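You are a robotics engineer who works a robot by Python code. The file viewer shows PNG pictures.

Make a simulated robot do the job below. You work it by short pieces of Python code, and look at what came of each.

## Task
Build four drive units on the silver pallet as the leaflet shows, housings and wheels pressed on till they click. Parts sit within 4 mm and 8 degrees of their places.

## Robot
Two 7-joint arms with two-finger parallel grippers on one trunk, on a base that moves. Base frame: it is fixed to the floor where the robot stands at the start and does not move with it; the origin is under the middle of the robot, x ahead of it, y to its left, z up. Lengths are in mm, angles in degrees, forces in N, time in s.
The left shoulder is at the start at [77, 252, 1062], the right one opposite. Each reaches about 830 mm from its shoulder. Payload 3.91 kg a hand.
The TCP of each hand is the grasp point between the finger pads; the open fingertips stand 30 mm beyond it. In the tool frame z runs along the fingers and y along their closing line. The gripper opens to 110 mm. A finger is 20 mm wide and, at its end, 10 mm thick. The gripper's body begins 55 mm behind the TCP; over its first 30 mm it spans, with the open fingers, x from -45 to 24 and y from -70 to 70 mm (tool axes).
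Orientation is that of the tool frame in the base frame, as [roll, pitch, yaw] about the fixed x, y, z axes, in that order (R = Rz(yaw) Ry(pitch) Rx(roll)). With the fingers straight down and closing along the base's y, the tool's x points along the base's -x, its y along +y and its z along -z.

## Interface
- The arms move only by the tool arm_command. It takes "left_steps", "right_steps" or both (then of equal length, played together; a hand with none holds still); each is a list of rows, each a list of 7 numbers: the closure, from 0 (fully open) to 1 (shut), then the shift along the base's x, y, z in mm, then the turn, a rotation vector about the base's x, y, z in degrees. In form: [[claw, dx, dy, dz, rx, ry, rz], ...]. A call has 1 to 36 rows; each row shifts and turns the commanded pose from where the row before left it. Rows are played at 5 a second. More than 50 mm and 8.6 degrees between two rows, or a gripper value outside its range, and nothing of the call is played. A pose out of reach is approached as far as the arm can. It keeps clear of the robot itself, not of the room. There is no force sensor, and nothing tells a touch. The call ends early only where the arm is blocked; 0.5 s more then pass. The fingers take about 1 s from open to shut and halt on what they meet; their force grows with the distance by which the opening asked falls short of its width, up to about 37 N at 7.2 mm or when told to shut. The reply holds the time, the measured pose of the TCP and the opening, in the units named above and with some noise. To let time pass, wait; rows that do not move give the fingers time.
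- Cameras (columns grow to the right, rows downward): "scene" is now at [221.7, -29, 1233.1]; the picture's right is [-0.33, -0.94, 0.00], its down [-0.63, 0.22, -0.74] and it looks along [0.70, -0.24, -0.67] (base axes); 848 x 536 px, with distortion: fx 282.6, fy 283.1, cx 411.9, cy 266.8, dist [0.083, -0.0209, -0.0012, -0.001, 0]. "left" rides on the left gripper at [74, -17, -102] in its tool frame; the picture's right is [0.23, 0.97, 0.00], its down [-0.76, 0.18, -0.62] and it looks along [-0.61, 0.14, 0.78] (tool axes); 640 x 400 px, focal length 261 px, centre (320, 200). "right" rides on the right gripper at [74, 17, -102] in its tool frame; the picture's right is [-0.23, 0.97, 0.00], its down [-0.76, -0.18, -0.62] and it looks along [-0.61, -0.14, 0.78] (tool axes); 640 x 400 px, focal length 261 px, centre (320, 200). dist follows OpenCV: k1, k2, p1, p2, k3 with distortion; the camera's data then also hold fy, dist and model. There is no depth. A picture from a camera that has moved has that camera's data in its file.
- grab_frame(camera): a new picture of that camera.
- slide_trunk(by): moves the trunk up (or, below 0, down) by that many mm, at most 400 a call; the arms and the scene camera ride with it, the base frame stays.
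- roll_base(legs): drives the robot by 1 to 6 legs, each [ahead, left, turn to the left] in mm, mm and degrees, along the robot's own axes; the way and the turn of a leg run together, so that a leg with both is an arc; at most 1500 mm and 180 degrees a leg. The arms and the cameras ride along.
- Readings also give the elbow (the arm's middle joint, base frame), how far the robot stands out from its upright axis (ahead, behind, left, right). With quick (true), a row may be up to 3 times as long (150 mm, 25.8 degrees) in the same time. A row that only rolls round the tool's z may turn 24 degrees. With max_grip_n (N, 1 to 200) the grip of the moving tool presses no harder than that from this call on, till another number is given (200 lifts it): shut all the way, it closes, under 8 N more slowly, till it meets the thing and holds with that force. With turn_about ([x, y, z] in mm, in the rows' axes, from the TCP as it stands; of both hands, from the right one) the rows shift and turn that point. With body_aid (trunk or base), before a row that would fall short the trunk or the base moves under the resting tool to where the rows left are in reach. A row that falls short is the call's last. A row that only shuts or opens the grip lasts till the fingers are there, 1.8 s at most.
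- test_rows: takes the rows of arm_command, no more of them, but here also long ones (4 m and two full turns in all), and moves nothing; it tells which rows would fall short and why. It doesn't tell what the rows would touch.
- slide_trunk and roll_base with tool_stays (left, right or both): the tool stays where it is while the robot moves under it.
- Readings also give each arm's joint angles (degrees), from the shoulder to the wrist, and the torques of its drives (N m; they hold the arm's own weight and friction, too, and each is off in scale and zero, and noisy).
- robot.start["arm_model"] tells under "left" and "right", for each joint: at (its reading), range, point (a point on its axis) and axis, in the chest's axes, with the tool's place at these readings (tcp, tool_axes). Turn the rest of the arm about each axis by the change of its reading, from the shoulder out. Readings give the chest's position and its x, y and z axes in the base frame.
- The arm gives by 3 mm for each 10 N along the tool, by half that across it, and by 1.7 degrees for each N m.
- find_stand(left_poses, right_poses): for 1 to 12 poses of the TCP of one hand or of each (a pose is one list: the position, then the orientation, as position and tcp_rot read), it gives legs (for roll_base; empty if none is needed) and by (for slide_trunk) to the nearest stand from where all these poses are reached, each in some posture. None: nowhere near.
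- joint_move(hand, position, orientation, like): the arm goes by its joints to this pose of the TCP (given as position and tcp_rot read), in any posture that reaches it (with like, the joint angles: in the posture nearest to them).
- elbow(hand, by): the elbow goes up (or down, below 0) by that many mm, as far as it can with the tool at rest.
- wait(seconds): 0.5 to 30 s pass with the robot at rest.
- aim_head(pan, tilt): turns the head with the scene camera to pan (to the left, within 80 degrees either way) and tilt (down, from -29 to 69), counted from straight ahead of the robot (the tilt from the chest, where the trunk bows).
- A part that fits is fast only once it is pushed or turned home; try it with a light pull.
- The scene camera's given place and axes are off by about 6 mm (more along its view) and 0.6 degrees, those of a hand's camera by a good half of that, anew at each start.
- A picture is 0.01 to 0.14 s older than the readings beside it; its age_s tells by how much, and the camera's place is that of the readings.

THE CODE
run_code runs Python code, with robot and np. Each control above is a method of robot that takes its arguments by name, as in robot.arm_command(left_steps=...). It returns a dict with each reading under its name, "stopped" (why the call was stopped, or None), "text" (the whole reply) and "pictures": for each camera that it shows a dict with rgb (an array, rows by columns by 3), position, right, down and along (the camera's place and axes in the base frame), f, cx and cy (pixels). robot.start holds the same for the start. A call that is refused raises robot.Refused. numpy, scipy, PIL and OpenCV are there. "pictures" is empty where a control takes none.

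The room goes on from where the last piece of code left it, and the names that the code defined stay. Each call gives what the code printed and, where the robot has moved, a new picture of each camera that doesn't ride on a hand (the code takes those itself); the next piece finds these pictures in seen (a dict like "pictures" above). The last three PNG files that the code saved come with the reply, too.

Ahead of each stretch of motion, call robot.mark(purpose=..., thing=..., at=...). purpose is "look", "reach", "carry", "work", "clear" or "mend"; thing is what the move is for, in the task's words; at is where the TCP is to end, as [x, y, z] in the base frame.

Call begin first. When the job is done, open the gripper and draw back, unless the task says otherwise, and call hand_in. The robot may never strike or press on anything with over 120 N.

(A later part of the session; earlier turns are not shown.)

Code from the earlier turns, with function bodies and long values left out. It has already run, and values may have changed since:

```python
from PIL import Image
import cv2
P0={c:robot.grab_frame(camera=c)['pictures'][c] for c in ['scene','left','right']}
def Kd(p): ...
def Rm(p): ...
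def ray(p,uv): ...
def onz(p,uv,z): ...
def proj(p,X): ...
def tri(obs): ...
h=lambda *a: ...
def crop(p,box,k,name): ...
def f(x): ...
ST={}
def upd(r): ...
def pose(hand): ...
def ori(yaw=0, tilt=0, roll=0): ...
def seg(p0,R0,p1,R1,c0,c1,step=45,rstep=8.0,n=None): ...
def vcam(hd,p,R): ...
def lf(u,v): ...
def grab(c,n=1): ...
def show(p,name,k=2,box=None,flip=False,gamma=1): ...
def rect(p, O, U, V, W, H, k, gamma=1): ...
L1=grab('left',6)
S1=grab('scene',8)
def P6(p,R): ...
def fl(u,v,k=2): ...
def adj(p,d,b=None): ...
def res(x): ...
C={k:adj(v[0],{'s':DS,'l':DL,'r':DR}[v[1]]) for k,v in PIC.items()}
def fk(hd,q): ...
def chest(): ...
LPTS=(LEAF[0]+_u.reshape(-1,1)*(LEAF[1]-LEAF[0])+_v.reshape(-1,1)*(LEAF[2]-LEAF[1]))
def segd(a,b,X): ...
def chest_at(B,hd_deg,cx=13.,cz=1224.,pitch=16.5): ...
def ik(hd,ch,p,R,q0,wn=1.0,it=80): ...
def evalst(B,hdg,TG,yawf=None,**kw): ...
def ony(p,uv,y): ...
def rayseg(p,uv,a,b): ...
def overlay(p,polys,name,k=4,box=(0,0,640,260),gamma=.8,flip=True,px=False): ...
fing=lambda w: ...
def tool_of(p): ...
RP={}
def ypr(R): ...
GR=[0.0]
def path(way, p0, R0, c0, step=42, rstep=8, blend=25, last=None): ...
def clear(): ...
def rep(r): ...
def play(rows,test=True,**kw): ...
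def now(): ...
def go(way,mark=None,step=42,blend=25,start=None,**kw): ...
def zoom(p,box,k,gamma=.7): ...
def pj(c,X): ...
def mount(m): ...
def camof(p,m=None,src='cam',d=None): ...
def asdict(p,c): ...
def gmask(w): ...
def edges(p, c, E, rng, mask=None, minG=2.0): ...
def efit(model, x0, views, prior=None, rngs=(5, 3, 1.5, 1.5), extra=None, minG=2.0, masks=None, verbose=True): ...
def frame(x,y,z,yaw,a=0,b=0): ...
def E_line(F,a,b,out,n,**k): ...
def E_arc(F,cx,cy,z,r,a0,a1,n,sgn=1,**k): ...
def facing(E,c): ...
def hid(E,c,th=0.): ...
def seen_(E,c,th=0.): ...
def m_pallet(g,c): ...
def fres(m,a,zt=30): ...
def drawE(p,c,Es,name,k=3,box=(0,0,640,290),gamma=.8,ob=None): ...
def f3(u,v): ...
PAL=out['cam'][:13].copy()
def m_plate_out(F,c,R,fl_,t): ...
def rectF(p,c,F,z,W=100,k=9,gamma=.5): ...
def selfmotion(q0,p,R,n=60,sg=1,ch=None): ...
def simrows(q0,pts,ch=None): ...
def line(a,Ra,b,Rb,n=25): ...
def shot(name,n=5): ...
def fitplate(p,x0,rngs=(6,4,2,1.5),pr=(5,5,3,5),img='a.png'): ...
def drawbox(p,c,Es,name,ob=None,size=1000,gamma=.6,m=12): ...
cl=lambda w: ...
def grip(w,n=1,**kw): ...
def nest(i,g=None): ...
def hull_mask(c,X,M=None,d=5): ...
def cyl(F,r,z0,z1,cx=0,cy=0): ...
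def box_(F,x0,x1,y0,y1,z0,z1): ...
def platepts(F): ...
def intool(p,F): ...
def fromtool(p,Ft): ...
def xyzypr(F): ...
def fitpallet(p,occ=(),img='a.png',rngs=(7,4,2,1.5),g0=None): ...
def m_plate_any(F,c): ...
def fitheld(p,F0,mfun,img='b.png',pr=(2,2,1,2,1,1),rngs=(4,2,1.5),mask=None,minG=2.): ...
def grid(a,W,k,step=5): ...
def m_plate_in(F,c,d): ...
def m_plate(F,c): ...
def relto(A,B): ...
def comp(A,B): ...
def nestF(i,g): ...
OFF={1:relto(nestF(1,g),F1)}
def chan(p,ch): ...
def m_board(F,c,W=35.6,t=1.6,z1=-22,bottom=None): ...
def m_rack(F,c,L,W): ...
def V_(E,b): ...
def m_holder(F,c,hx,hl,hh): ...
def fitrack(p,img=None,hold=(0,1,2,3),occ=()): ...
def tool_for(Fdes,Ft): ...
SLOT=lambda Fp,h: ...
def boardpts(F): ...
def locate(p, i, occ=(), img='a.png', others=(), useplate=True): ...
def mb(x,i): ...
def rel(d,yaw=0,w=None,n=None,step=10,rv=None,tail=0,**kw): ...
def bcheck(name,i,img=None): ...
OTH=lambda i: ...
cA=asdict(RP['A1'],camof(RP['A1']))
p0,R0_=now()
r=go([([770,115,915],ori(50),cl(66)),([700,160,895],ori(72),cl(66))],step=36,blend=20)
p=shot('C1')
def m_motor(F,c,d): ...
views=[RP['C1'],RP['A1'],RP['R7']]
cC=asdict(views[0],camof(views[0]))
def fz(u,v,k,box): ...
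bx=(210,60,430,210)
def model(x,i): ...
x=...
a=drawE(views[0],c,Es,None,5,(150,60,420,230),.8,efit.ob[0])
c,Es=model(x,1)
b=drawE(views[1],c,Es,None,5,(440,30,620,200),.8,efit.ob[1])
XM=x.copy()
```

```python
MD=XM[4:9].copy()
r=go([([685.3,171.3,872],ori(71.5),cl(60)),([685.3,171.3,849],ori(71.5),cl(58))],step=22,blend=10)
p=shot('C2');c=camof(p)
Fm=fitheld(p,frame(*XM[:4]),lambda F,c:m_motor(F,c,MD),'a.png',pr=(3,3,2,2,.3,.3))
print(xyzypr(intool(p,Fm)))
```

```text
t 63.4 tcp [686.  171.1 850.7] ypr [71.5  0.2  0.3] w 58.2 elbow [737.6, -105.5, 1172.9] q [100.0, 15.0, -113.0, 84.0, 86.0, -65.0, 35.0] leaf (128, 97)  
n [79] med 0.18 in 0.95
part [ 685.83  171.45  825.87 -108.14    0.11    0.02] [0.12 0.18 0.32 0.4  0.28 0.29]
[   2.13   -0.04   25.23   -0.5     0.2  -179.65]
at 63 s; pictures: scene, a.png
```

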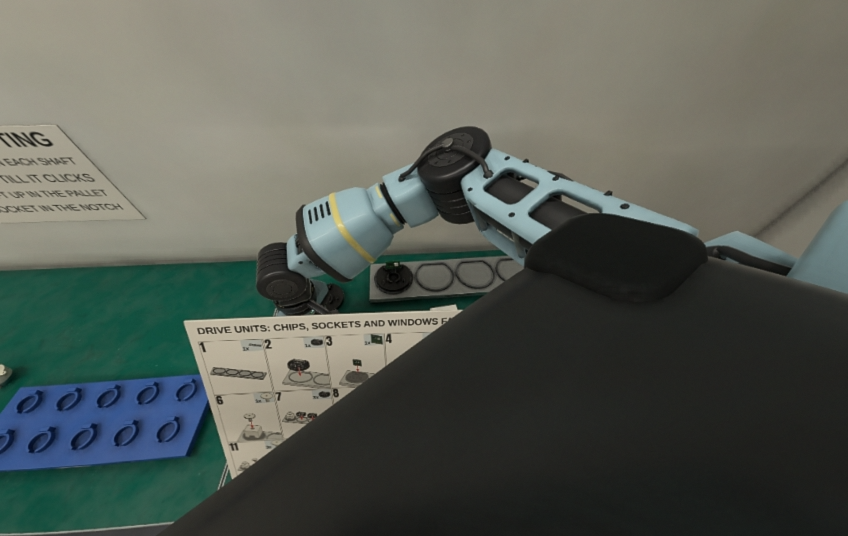

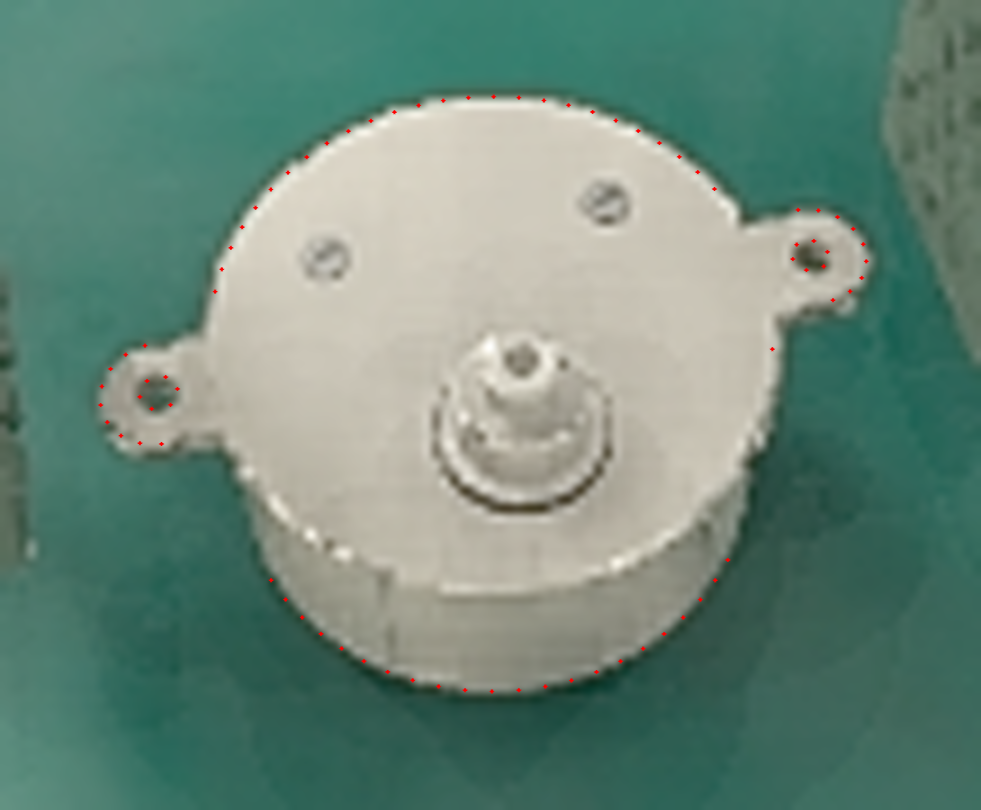

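```python
def around(p,c,X,half,k,gamma=.6,flip=True,scene=False):
    uv=proj(c,np.array(X,float)) if scene else pj(c,np.array([X],float))[0];u,v=np.round(uv).astype(int)
    a=cv2.getRectSubPix((255*(p['rgb']/255.)**gamma).astype(np.uint8),(2*half,2*half),(float(u)-.5,float(v)-.5));a=cv2.resize(a,None,fx=k,fy=k,interpolation=cv2.INTER_CUBIC)
    return a[::-1,::-1] if flip else a
m3=[741,-396,815];m2=[627,-536,815];m1=[476,-242,815]
r1=[around(RP[k],camof(RP[k]),m3,32,7,.5) for k in('B1','B2','B3','R6')]
r2=[around(RP['R0'],camof(RP['R0']),m2,16,14,.5),around(L1,C['L1'],m2,16,14,.5,True,True),around(P0['left'],C['L0'],m1,32,7,.5,True,True),around(S1,C['S1'],m2,16,14,.5,False,True)]
Image.fromarray(np.vstack([np.hstack(r1),np.hstack(r2)])).save('a.png')
```

```text
at 63 s; pictures: a.png
```

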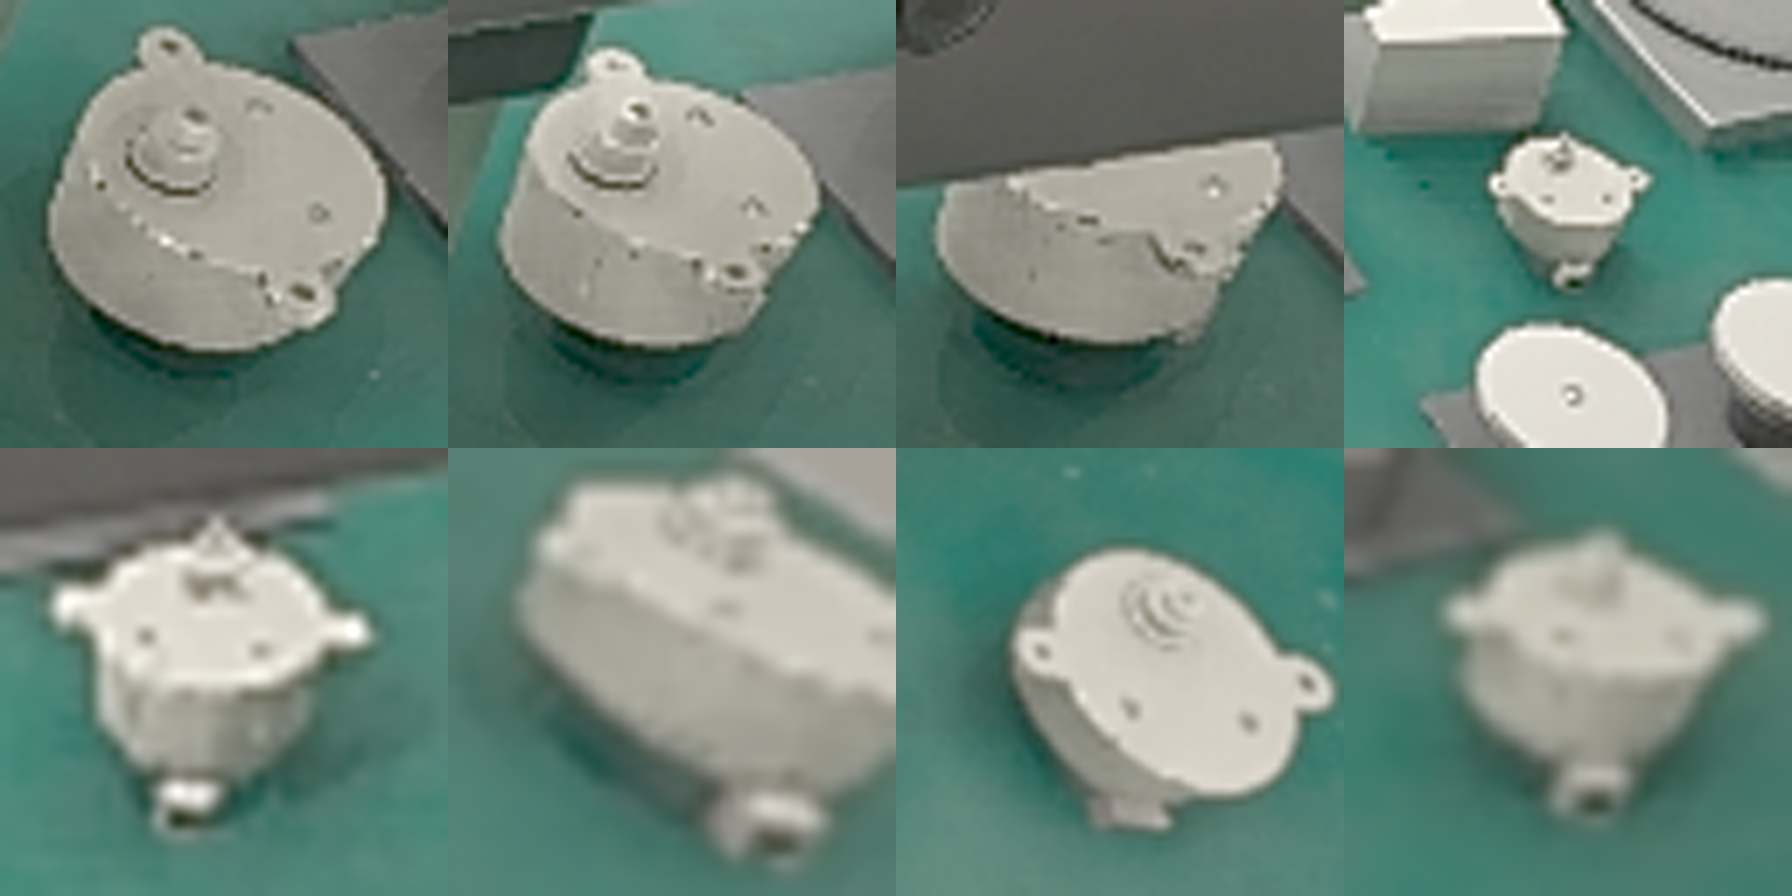

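```python
p=RP['B2'];c=camof(p);cB=asdict(RP['B1'],camof(RP['B1']))
e1,e2=onz(cB,f3(1346,152),827),onz(cB,f3(1404,260),827);print(e1,e2)
Fm3=frame(*(e1+e2)/2,np.degrees(np.arctan2(*(e2-e1)[1::-1]))-90);print(xyzypr(Fm3))
ims=[]
for k in('B1','B2'):
    p=RP[k];c=camof(p)
    F=fitheld(p,Fm3,lambda F,c:m_motor(F,c,MD),None,pr=(3,3,3,4,.1,.1),rngs=(6,4,2,1.5))
    uv=pj(c,(F[0]-[0,0,14])[None])[0].astype(int);bx=(uv[0]-34,uv[1]-36,uv[0]+34,uv[1]+32)
    a=zoom(p,bx,14,.35).copy()
    for oc,col in[(0,(255,0,0)),(-3.8,(255,255,0))]:
        for q in (pj(c,E_arc(F,oc,0,-28.2,12.3,0,360,40)['X'])-bx[:2]+.5)*14-.5:cv2.circle(a,tuple(np.round(q).astype(int).tolist()),2,col,-1)
    for E in m_motor(F,c,MD):
        for q in (pj(c,E['X'])-bx[:2]+.5)*14-.5:cv2.circle(a,tuple(np.round(q).astype(int).tolist()),1,(0,0,255),-1)
    ims.append(a[::-1,::-1])
Image.fromarray(np.hstack(ims)).save('a.png')
```

```text
[ 760.36 -393.93  827.  ] [ 719.54 -388.95  827.  ]
[ 739.95 -391.44  827.     83.05    0.      0.  ]
n [78] med 0.12 in 0.96
part [ 741.58 -393.54  825.53   83.1    -0.      0.  ] [0.49 0.56 0.63 0.44 0.1  0.1 ]
n [50] med 0.13 in 0.90
part [ 740.48 -391.83  825.9    83.1    -0.      0.02] [0.86 0.96 0.92 0.74 0.1  0.1 ]
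at 63 s; pictures: a.png
```

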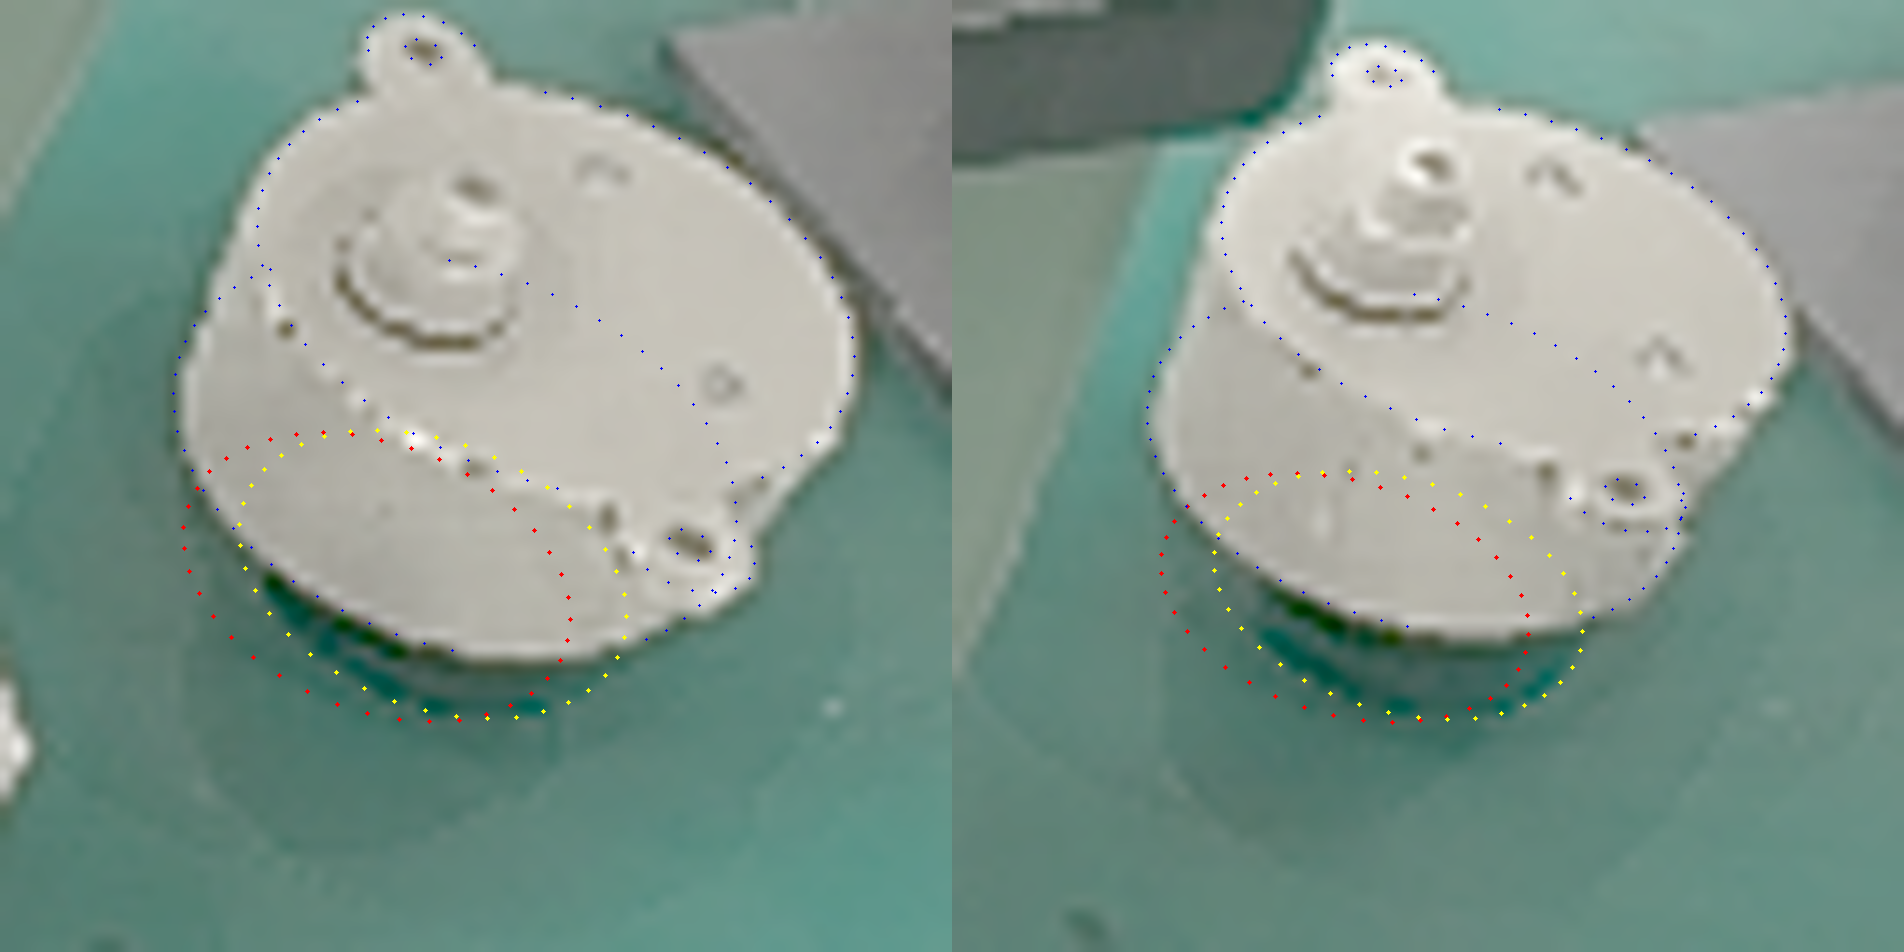

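```python
r=play([[cl(52),0,0,-2,0,0,0],[cl(38),0,0,0,0,0,0],[cl(38),0,0,0,0,0,0]],test=False)
r=grip(36)
p=shot('C3');Fm=fitheld(p,Fm,lambda F,c:m_motor(F,c,MD),'a.png',pr=(3,3,2,2,.5,.5),mask=np.zeros((400,640),np.uint8))
Ft=intool(p,Fm);print(xyzypr(Ft))
cc=camof(p);Image.fromarray(np.hstack([grid(rectF(p,cc,Fm,z,56,16,1),56,16,4) for z in(0,8.7)])).save('b.png')
```

```text
t 64.5 tcp [685.1 172.3 849.7] ypr [71.5  0.3  0.3] w 46.5 elbow [737.7, -105.6, 1170.2] q [100.0, 15.0, -113.0, 84.0, 86.0, -64.0, 35.0] leaf (127, 98)  
t 64.9 tcp [685.1 172.3 849.7] ypr [71.5  0.3  0.3] w 46.5 elbow [737.7, -105.6, 1170.2] q [100.0, 15.0, -113.0, 84.0, 86.0, -64.0, 35.0] leaf (127, 98)  
n [79] med 0.16 in 0.97
part [ 686.1   170.18  825.94 -108.31    0.38    0.  ] [0.13 0.18 0.31 0.43 0.41 0.46]
[   1.79   -0.3    22.25   -0.33   -0.14 -179.6 ]
at 65 s; pictures: scene, a.png, b.png
```

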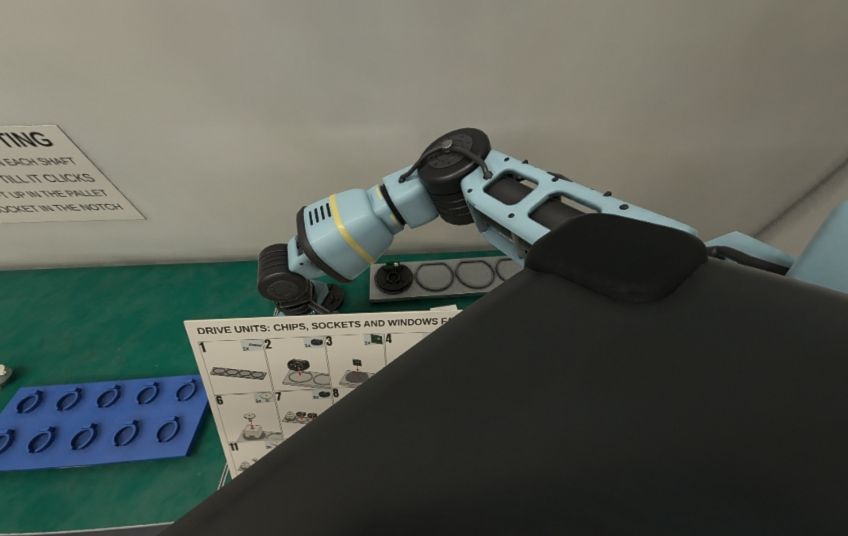

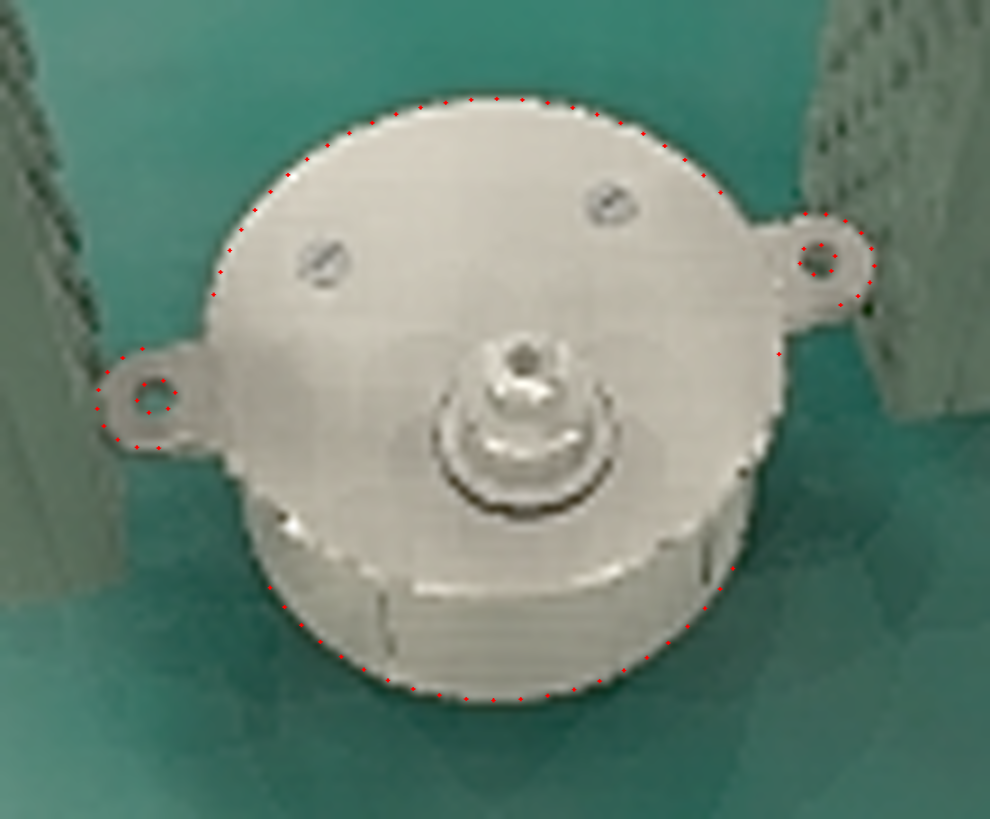

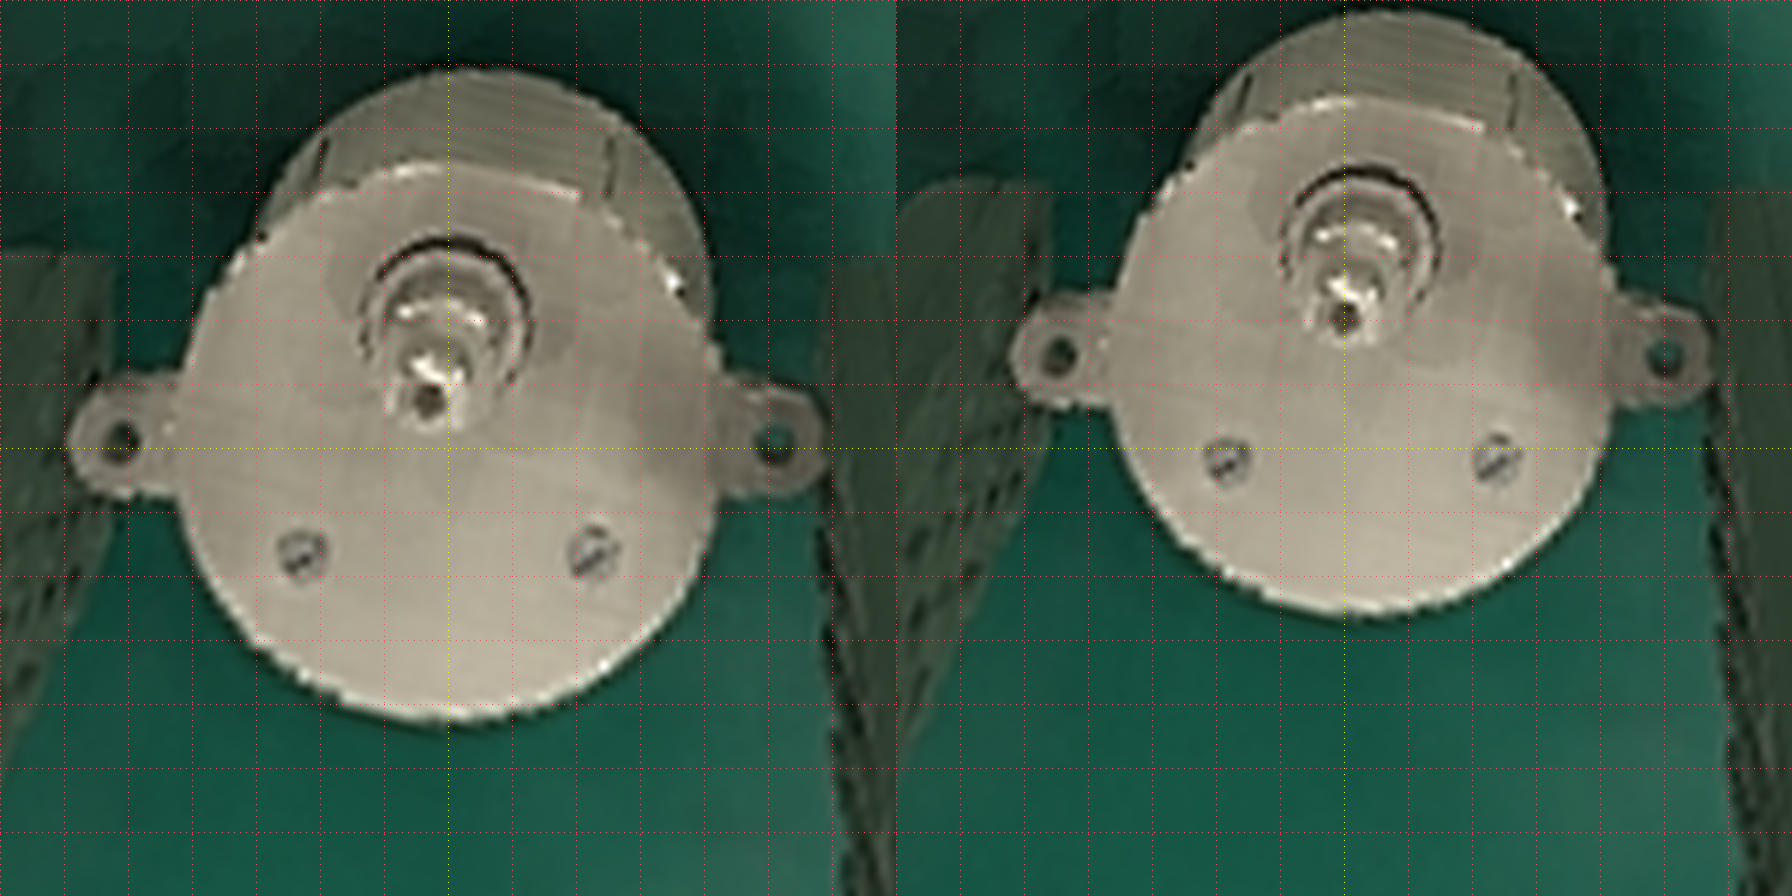

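```python
HM=28.2;MX=-8.0
def motorpts(F): return np.vstack([cyl(F,17.6,-15.6,0),cyl(F,12.6,-HM,0,-4),box_(F,-4,4,-24.5,24.5,-1,0),box_(F,-24,-10,-5,5,-HM,-20),cyl(F,3,0,9,8)])
def plateF(i): 
    F=comp(nestF(i,PAL),OFF[i]);return frame(*F[0],xyzypr(F)[3])
OFF[1]=frame(.9,0,10.85,.2)
Ft0=Ft
tp,tR=tool_for(comp(plateF(1),frame(MX,0,HM+13,0)),Ft);print(tp,ypr(tR))
p0,R0_=now()
r=go([(p0+[6,-2,48],ori(75)),([770,105,905],ori(130)),(tp+[-3,3,16],tR),(tp,tR)],('carry','motor'),blend=14,step=38)
p=shot('C4');show(p,'a.png',3,(0,0,640,290),True,.7)
```

```text
[835.89  11.76 888.63] [-176.71   -0.14    0.4 ]
t 68.8 tcp [833.9   9.3 885.5] ypr [-176.9   -0.2    0.2] w 46.5 elbow [774.6, -262.2, 1204.6] q [106.0, 44.0, -115.0, 91.0, 89.0, -65.0, -99.0] leaf (172, 220)
at 69 s; pictures: scene, a.png
```

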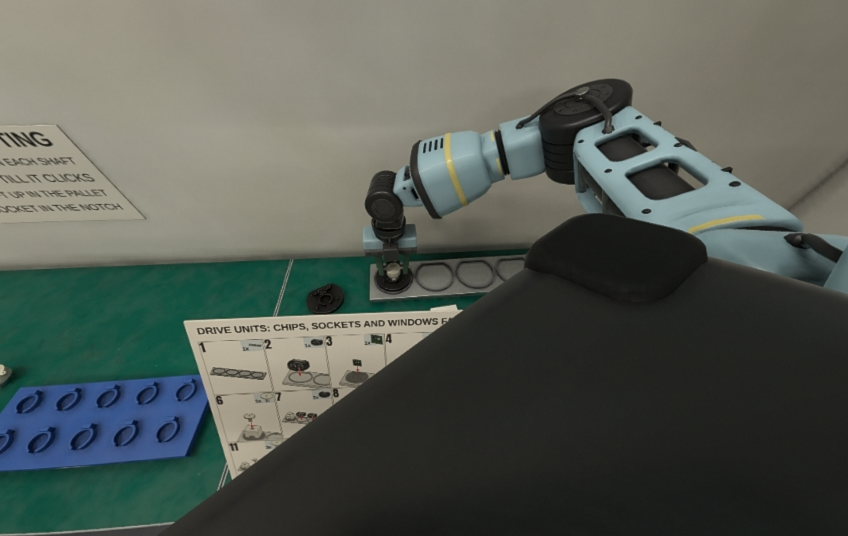

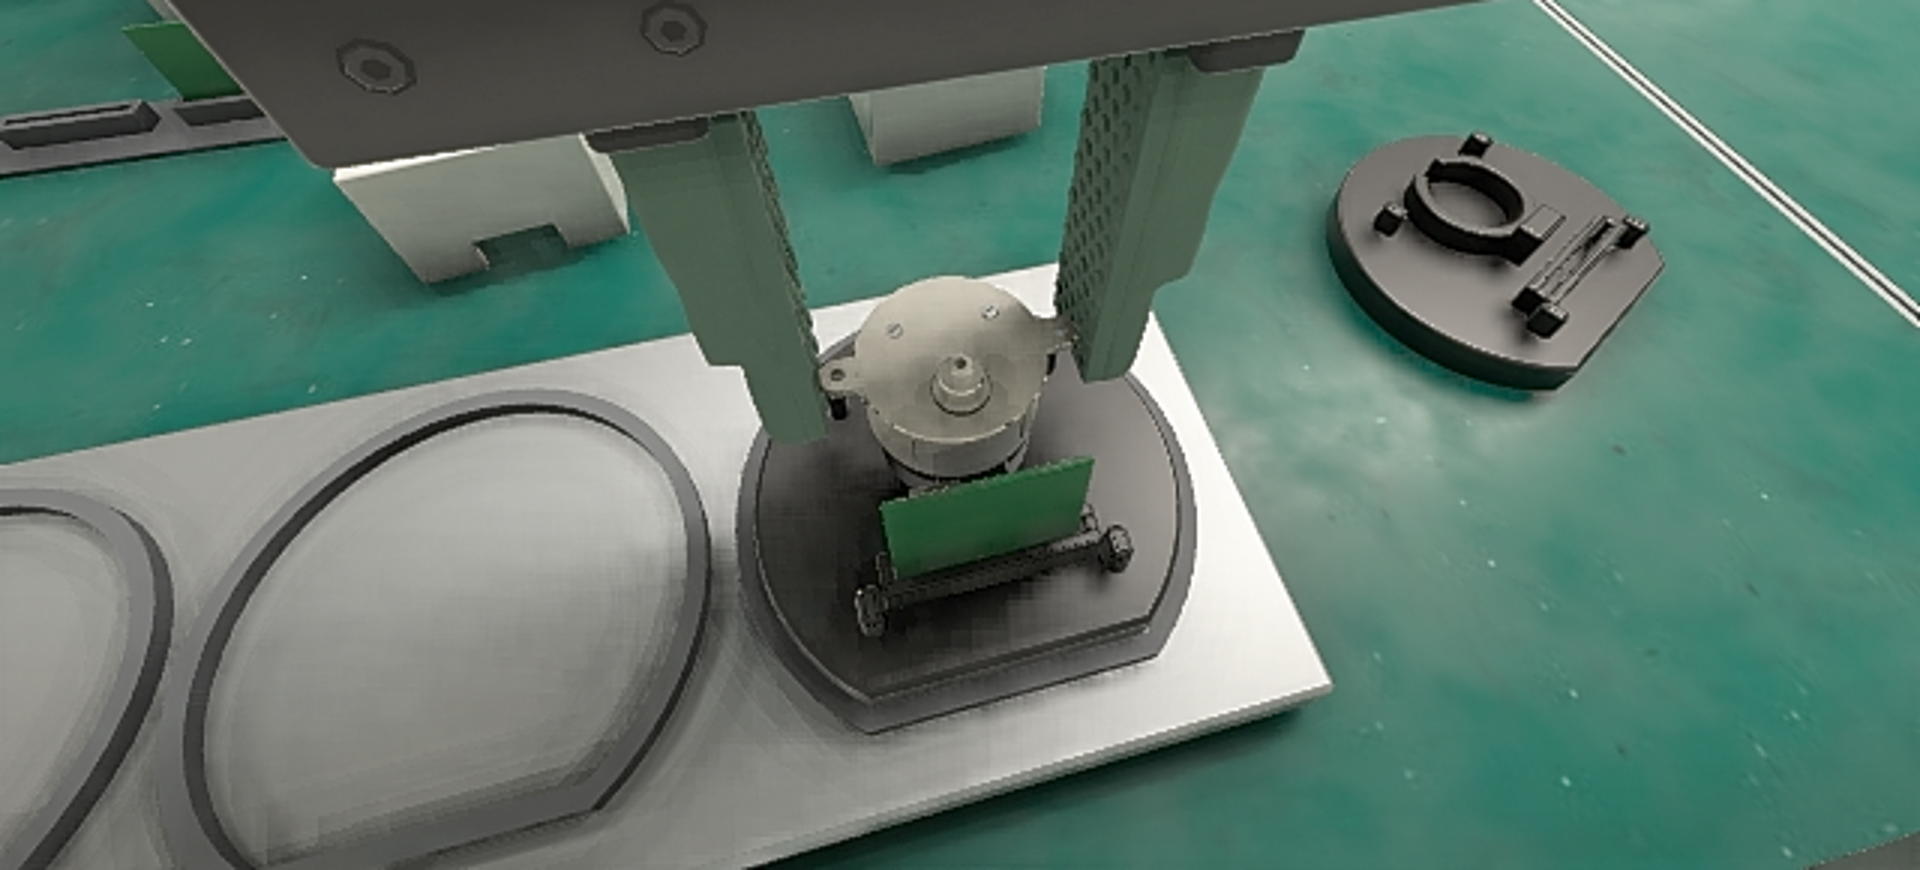

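```python
def unitpts(F,lev):
    o=[platepts(F)]
    if lev>=1:o.append(box_(F,10,21,-18.5,18.5,0,37))
    if lev>=2:o.append(motorpts(comp(F,frame(MX,0,HM,0))))
    if lev>=3:o.append(box_(F,-30,30,-30,30,0,46))
    if lev>=4:o.append(cyl(F,27,46,66))
    return o
V=['A1','A2','A6','A9','B8','C4'];views=[RP[k] for k in V];masks=[]
for k,p in zip(V,views):
    M=gmask(p['w']);c=camof(p)
    occ={'A6':[platepts(frame(843.9,14,846,3))],'A9':unitpts(plateF(1),0),'B8':unitpts(plateF(1),1),'C4':unitpts(plateF(1),1)+[motorpts(fromtool(p,Ft))]}.get(k,[])
    for X in occ:M=hull_mask(c,X,M,7)
    masks.append(M)
def model(x,i):
    d=x[8+6*i:14+6*i];c=camof(views[i],d=d);return c,m_pallet(np.r_[PAL[:4],x[0],x[1],PAL[6],x[2:8]],c)
x0=np.r_[PAL[4],PAL[5],PAL[7:],np.zeros(36)]
x=efit(model,x0,views,np.r_[np.ones(8)*4,np.tile([2,2,2,.2,.2,.3],6)],rngs=(7,4,2,1.5),masks=masks)
print(x0[:8],x[:8],efit.sd[:8]);print(x[8:].reshape(-1,6))
c,Es=model(x,5);drawE(views[5],c,Es,'a.png',3,(0,0,640,260),.7,efit.ob[5])
```

```text
n [266, 296, 123, 244, 229, 142] med 0.08 in 0.97
[437.31 113.5    3.15  49.73  45.77  40.8   36.8    4.8 ] [437.39 113.11   2.96  49.7   45.81  40.72  36.83   5.04] [0.19 0.19 0.09 0.04 0.04 0.1  0.09 0.11]
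[[-0.01  0.26  0.47  0.05  0.15 -0.02]
 [-1.08  0.96 -0.17 -0.02 -0.12  0.02]
 [-0.01 -1.74  0.21  0.   -0.    0.02]
 [-0.33  0.14  1.46  0.01 -0.11  0.19]
 [-0.53 -0.48  0.3  -0.03  0.01 -0.05]
 [ 1.6  -0.3   1.47  0.15 -0.    0.16]]
at 69 s; pictures: a.png
```

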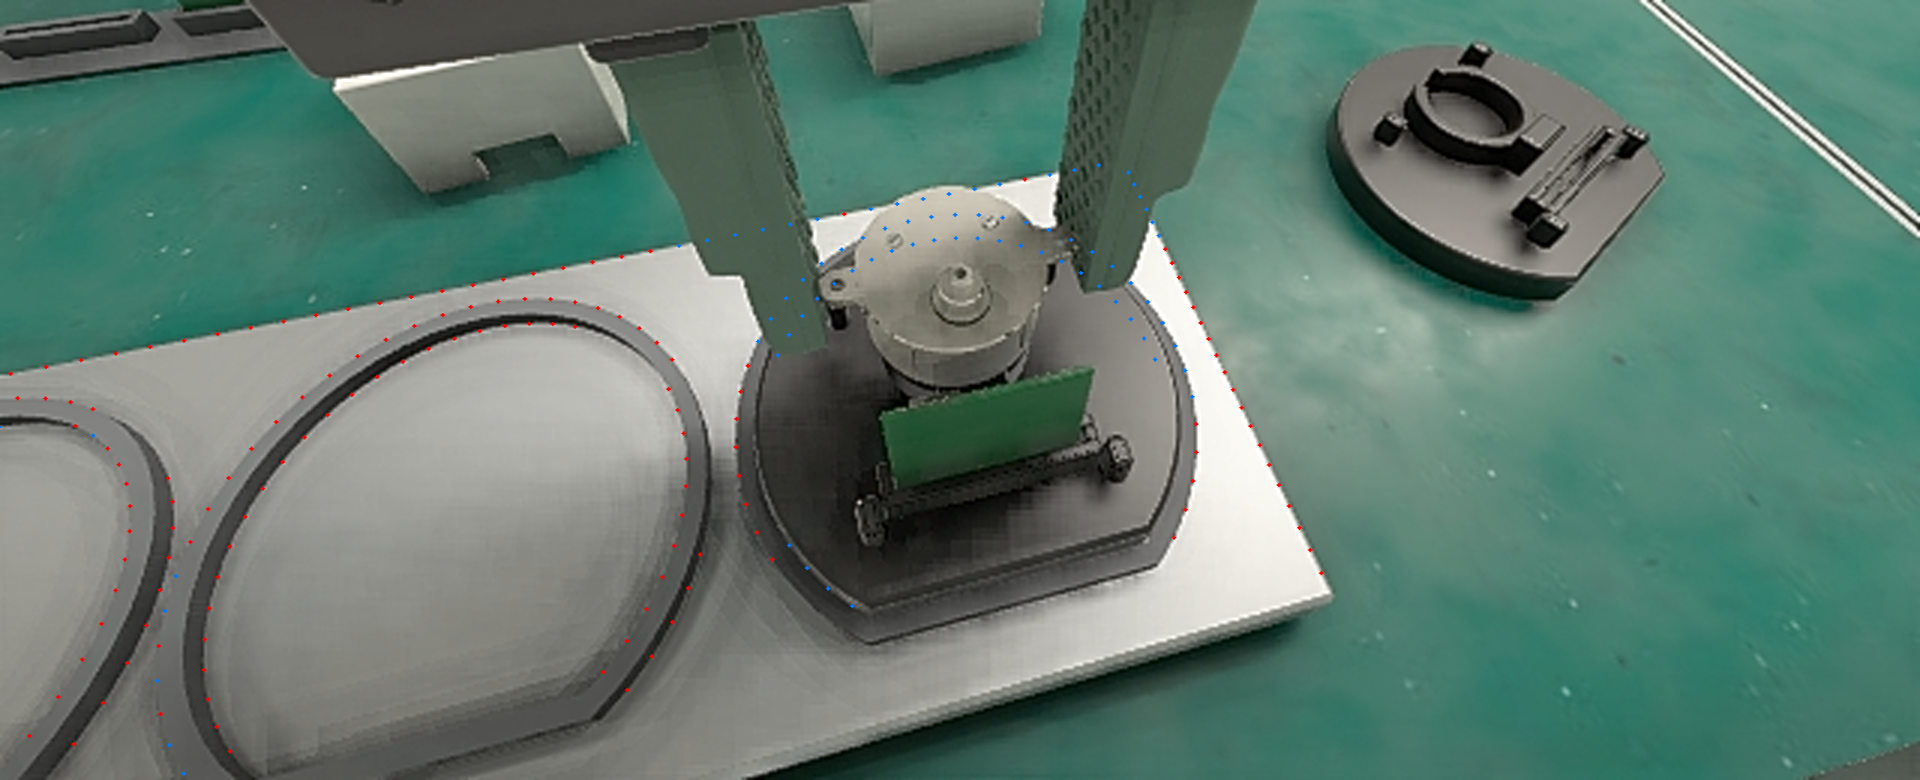

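```python
PAL[4],PAL[5]=x[:2];PAL[7:]=x[2:8];PAL[0]+=.19
LEV={1:1}
def OTH(i): return [X for j in LEV for X in unitpts(plateF(j),LEV[j])[1:]]
def reoff(p,i):
    Fp=locate(p,i,OTH(i),img=None,others=OTH(i));o=xyzypr(relto(nestF(i,locate.g),Fp));print('offset',o);return o
o1=reoff(RP['B8'],1);o2=reoff(RP['A9'],1)
OFF[1]=frame(o1[0],o1[1],10.7,o1[3])
def m_motor0(F,c):
    Es=m_motor(F,c,MD)
    for E in Es:E['pol']=0;E['ch']='y'
    Es.append(E_arc(F,8.05,0,8.7,.9,0,360,6,-1,pol=-1))
    return Es
def mcheck(p,i,img='a.png'):
    global Ft
    F0=fromtool(p,Ft);Fm=fitheld(p,F0,m_motor0,img,pr=(.5,.5,.3,1,1.5,.5),rngs=(2,1.5,1.2),mask=np.zeros((400,640),np.uint8))
    print(' moved in hand',xyzypr(relto(F0,Fm)))
    Fp=locate(p,i,[motorpts(Fm)]+OTH(i),img=None,others=OTH(i),useplate=False)
    for F in(F0,Fm):
        e=xyzypr(relto(Fp,comp(F,frame(0,0,-HM,0))));print('foot in plate frame (want -8,0)',e)
    return Fp,e
Fp,e=mcheck(RP['C4'],1)
```

```text
n [229] med 0.09 in 0.97
 pallet [ 851.81 -145.47  814.03    3.47   -0.03    0.  ] [0.22 0.13 0.2  0.04 0.05 0.1 ]
n [66] med 0.08 in 0.98
 plate [846.01  12.95 824.87   3.37] moved [-0.06 -0.04 -0.   -0.3 ] [0.11 0.09 0.14 0.6 ]
offset [ 0.84 -0.04 10.85 -0.1   0.    0.  ]
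n [235] med 0.07 in 0.96
 pallet [ 850.92 -146.12  812.87    3.23    0.01   -0.09] [0.16 0.09 0.15 0.04 0.04 0.09]
n [67] med 0.14 in 0.91
 plate [845.71  12.29 823.71   3.4 ] moved [-0.14 -0.06 -0.01 -0.03] [0.11 0.08 0.13 0.61]
offset [ 0.76 -0.05 10.84  0.17  0.    0.  ]
n [85] med 0.18 in 0.93
part [835.46  10.97 862.77   2.76   0.18   0.1 ] [0.14 0.08 0.22 0.37 0.45 0.36]
 moved in hand [ 0.02  0.06 -0.1  -0.47  0.29 -0.05]
n [142] med 0.09 in 0.96
 pallet [ 849.08 -145.72  812.88    3.26    0.14    0.  ] [0.18 0.13 0.15 0.07 0.07 0.11]
foot in plate frame (want -8,0) [-8.46 -1.27 11.09  0.07 -0.11  0.15]
foot in plate frame (want -8,0) [-8.58 -1.23 10.98 -0.41  0.18  0.1 ]
at 69 s; pictures: a.png
```

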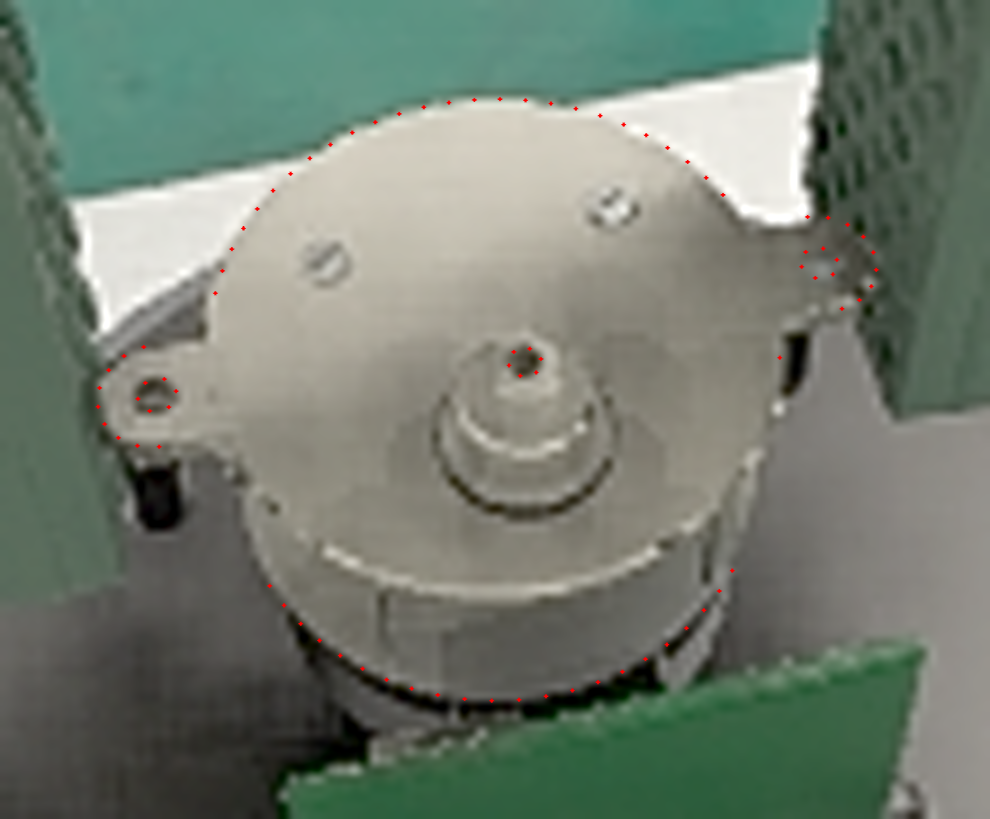

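```python
def ease(Fp,dxy,dz,yaw=0,n=4,tail=1,**kw):
    d=Fp[1]@np.r_[dxy,0];rows=[[GR[0],*(d[:2]*.7),dz*.08,0,0,yaw*.7],[GR[0],*(d[:2]*.3),dz*.12,0,0,yaw*.3]]+[[GR[0],0,0,dz*.8/(n-2),0,0,0]]*(n-2)+[[GR[0],0,0,0,0,0,0]]*tail
    return play([[float(v) for v in r] for r in rows],**kw)
r=ease(Fp,[.55,1.25],-5,.2)
p=shot('C5');Fp,e=mcheck(p,1);print(ST['right_joint torques'])
```

```text
t 70.1 tcp [833.9  11.3 884. ] ypr [-176.6   -0.1    0.2] w 46.5 elbow [774.0, -262.0, 1206.1] q [106.0, 43.0, -115.0, 90.0, 89.0, -65.0, -100.0] leaf (172, 220)  
n [83] med 0.21 in 0.87
part [837.14  12.31 861.81   3.24   0.41   0.1 ] [0.15 0.08 0.22 0.38 0.46 0.36]
 moved in hand [ 0.03  0.07 -0.09 -0.55  0.33 -0.03]
n [143] med 0.08 in 0.97
 pallet [ 850.01 -145.82  813.11    3.35    0.16   -0.01] [0.18 0.13 0.15 0.07 0.07 0.1 ]
foot in plate frame (want -8,0) [-7.49  0.12  9.89  0.54  0.08  0.13]
foot in plate frame (want -8,0) [-7.63  0.17  9.79 -0.01  0.41  0.1 ]
[15.53, 0.28, 6.02, -1.63, -0.71, 0.51, 0.13]
at 70 s; pictures: scene, a.png
```

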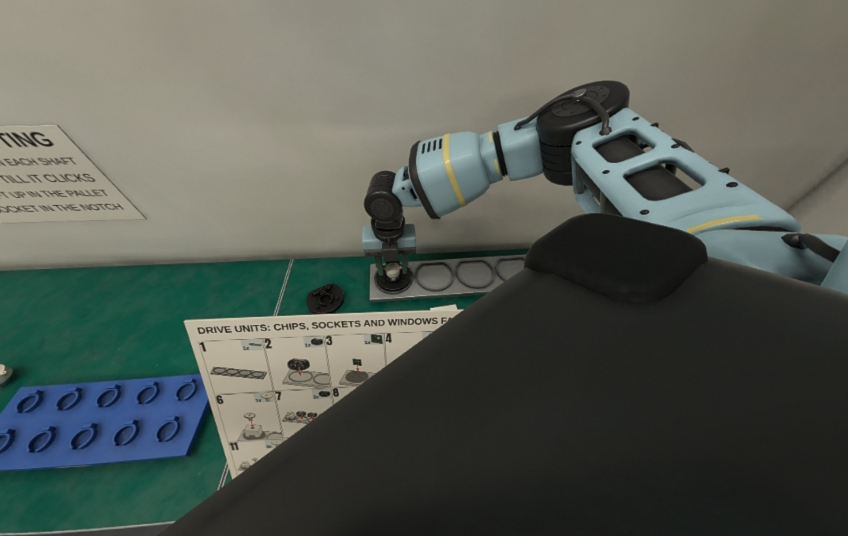

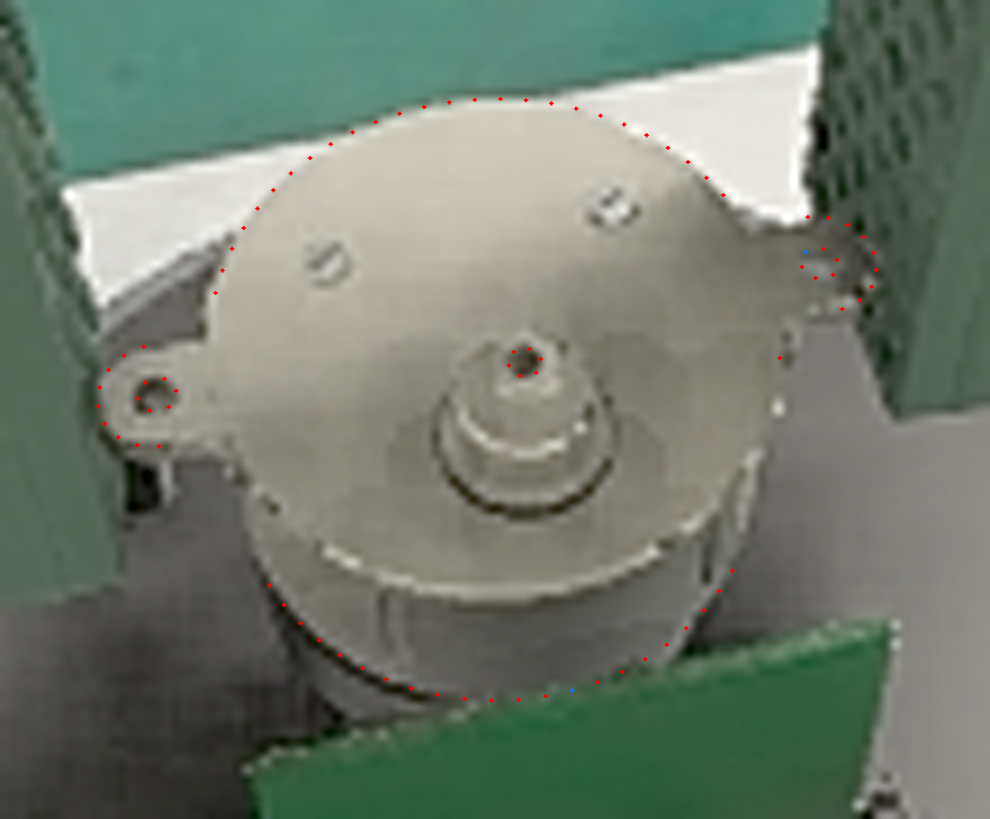

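```python
r=rel([-.3,-.1,-3],n=3,tail=1)
p=shot('C6');Fp,e=mcheck(p,1);print(ST['right_joint torques'],ST['chest position'])
```

```text
t 71.0 tcp [834.9  10.5 879.1] ypr [-176.6   -0.1    0.3] w 46.5 elbow [772.9, -262.2, 1202.6] q [106.0, 43.0, -115.0, 90.0, 89.0, -64.0, -100.0] leaf (170, 218)  
n [80] med 0.28 in 0.80
part [836.93  12.64 856.14   3.62   0.36   0.03] [0.17 0.09 0.23 0.39 0.47 0.36]
 moved in hand [-0.06  0.04 -0.2  -0.16  0.31 -0.03]
n [143] med 0.09 in 0.97
 pallet [ 850.24 -145.46  812.82    3.34    0.16    0.04] [0.17 0.13 0.14 0.07 0.07 0.1 ]
foot in plate frame (want -8,0) [-7.85  0.11  4.62  0.53  0.05  0.06]
foot in plate frame (want -8,0) [-8.06  0.13  4.43  0.37  0.36  0.03]
[18.92, 0.21, 7.82, -1.71, -0.51, 0.3, 0.1] [274.9, -55.7, 1225.6]
at 71 s; pictures: scene, a.png
```

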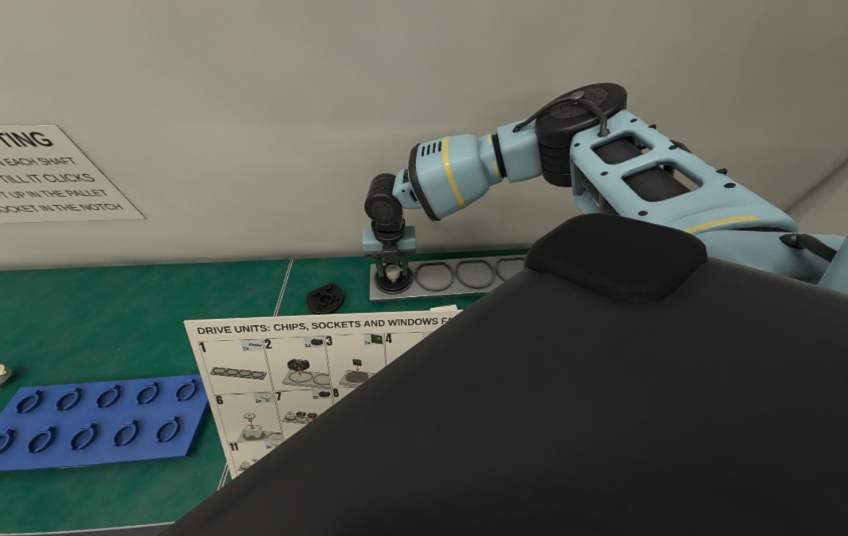

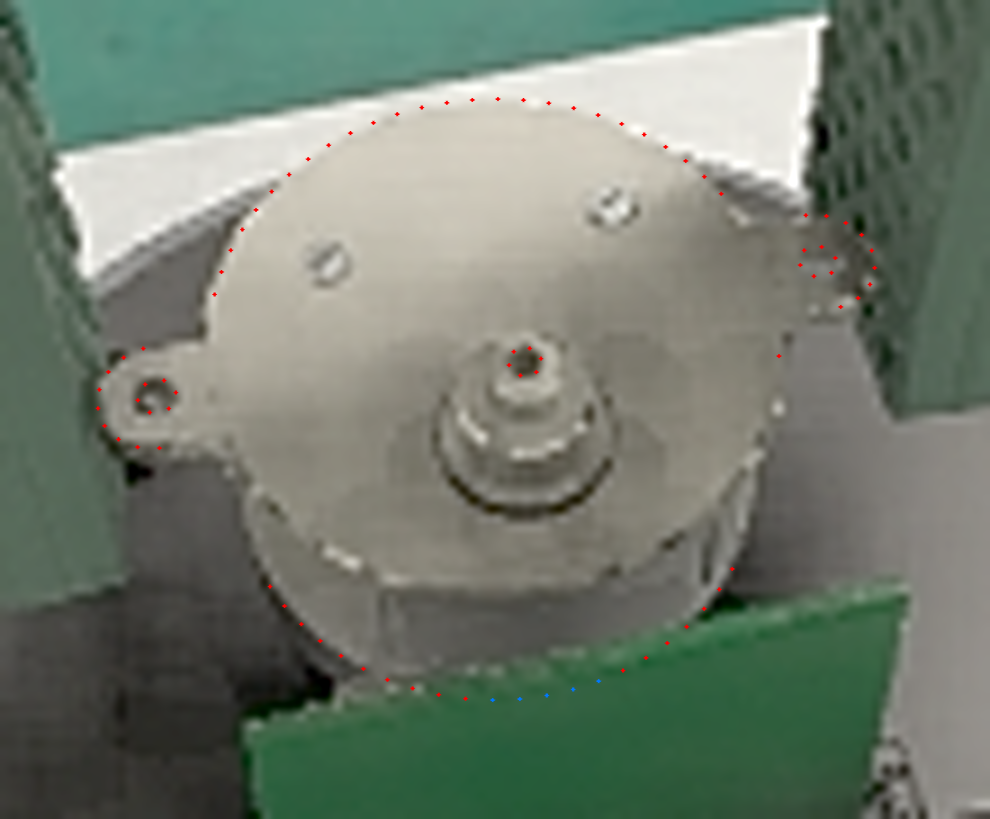

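```python
r=rel([0,0,-5],n=3,tail=1)
p=shot('C7');Fp,e=mcheck(p,1,None);print(ST['right_joint torques'])
```

```text
t 71.9 tcp [834.5  11.4 876.2] ypr [-176.6   -0.1    0.3] w 46.5 elbow [775.4, -257.1, 1202.9] q [105.0, 43.0, -115.0, 90.0, 89.0, -64.0, -100.0] leaf (170, 219)  
n [71] med 0.24 in 0.83
part [837.36  13.41 853.96   3.08   0.36   0.02] [0.17 0.08 0.24 0.37 0.48 0.37]
 moved in hand [ 0.14  0.1   0.   -0.68  0.37 -0.03]
n [139] med 0.08 in 0.96
 pallet [ 850.36 -145.06  813.17    3.32    0.08    0.03] [0.17 0.13 0.14 0.07 0.07 0.1 ]
foot in plate frame (want -8,0) [-7.73  0.39  1.9   0.54 -0.01  0.05]
foot in plate frame (want -8,0) [-7.77  0.48  1.9  -0.15  0.36  0.02]
[17.25, -0.31, 7.23, -1.34, -0.47, 0.73, 0.1]
at 72 s; pictures: scene
```

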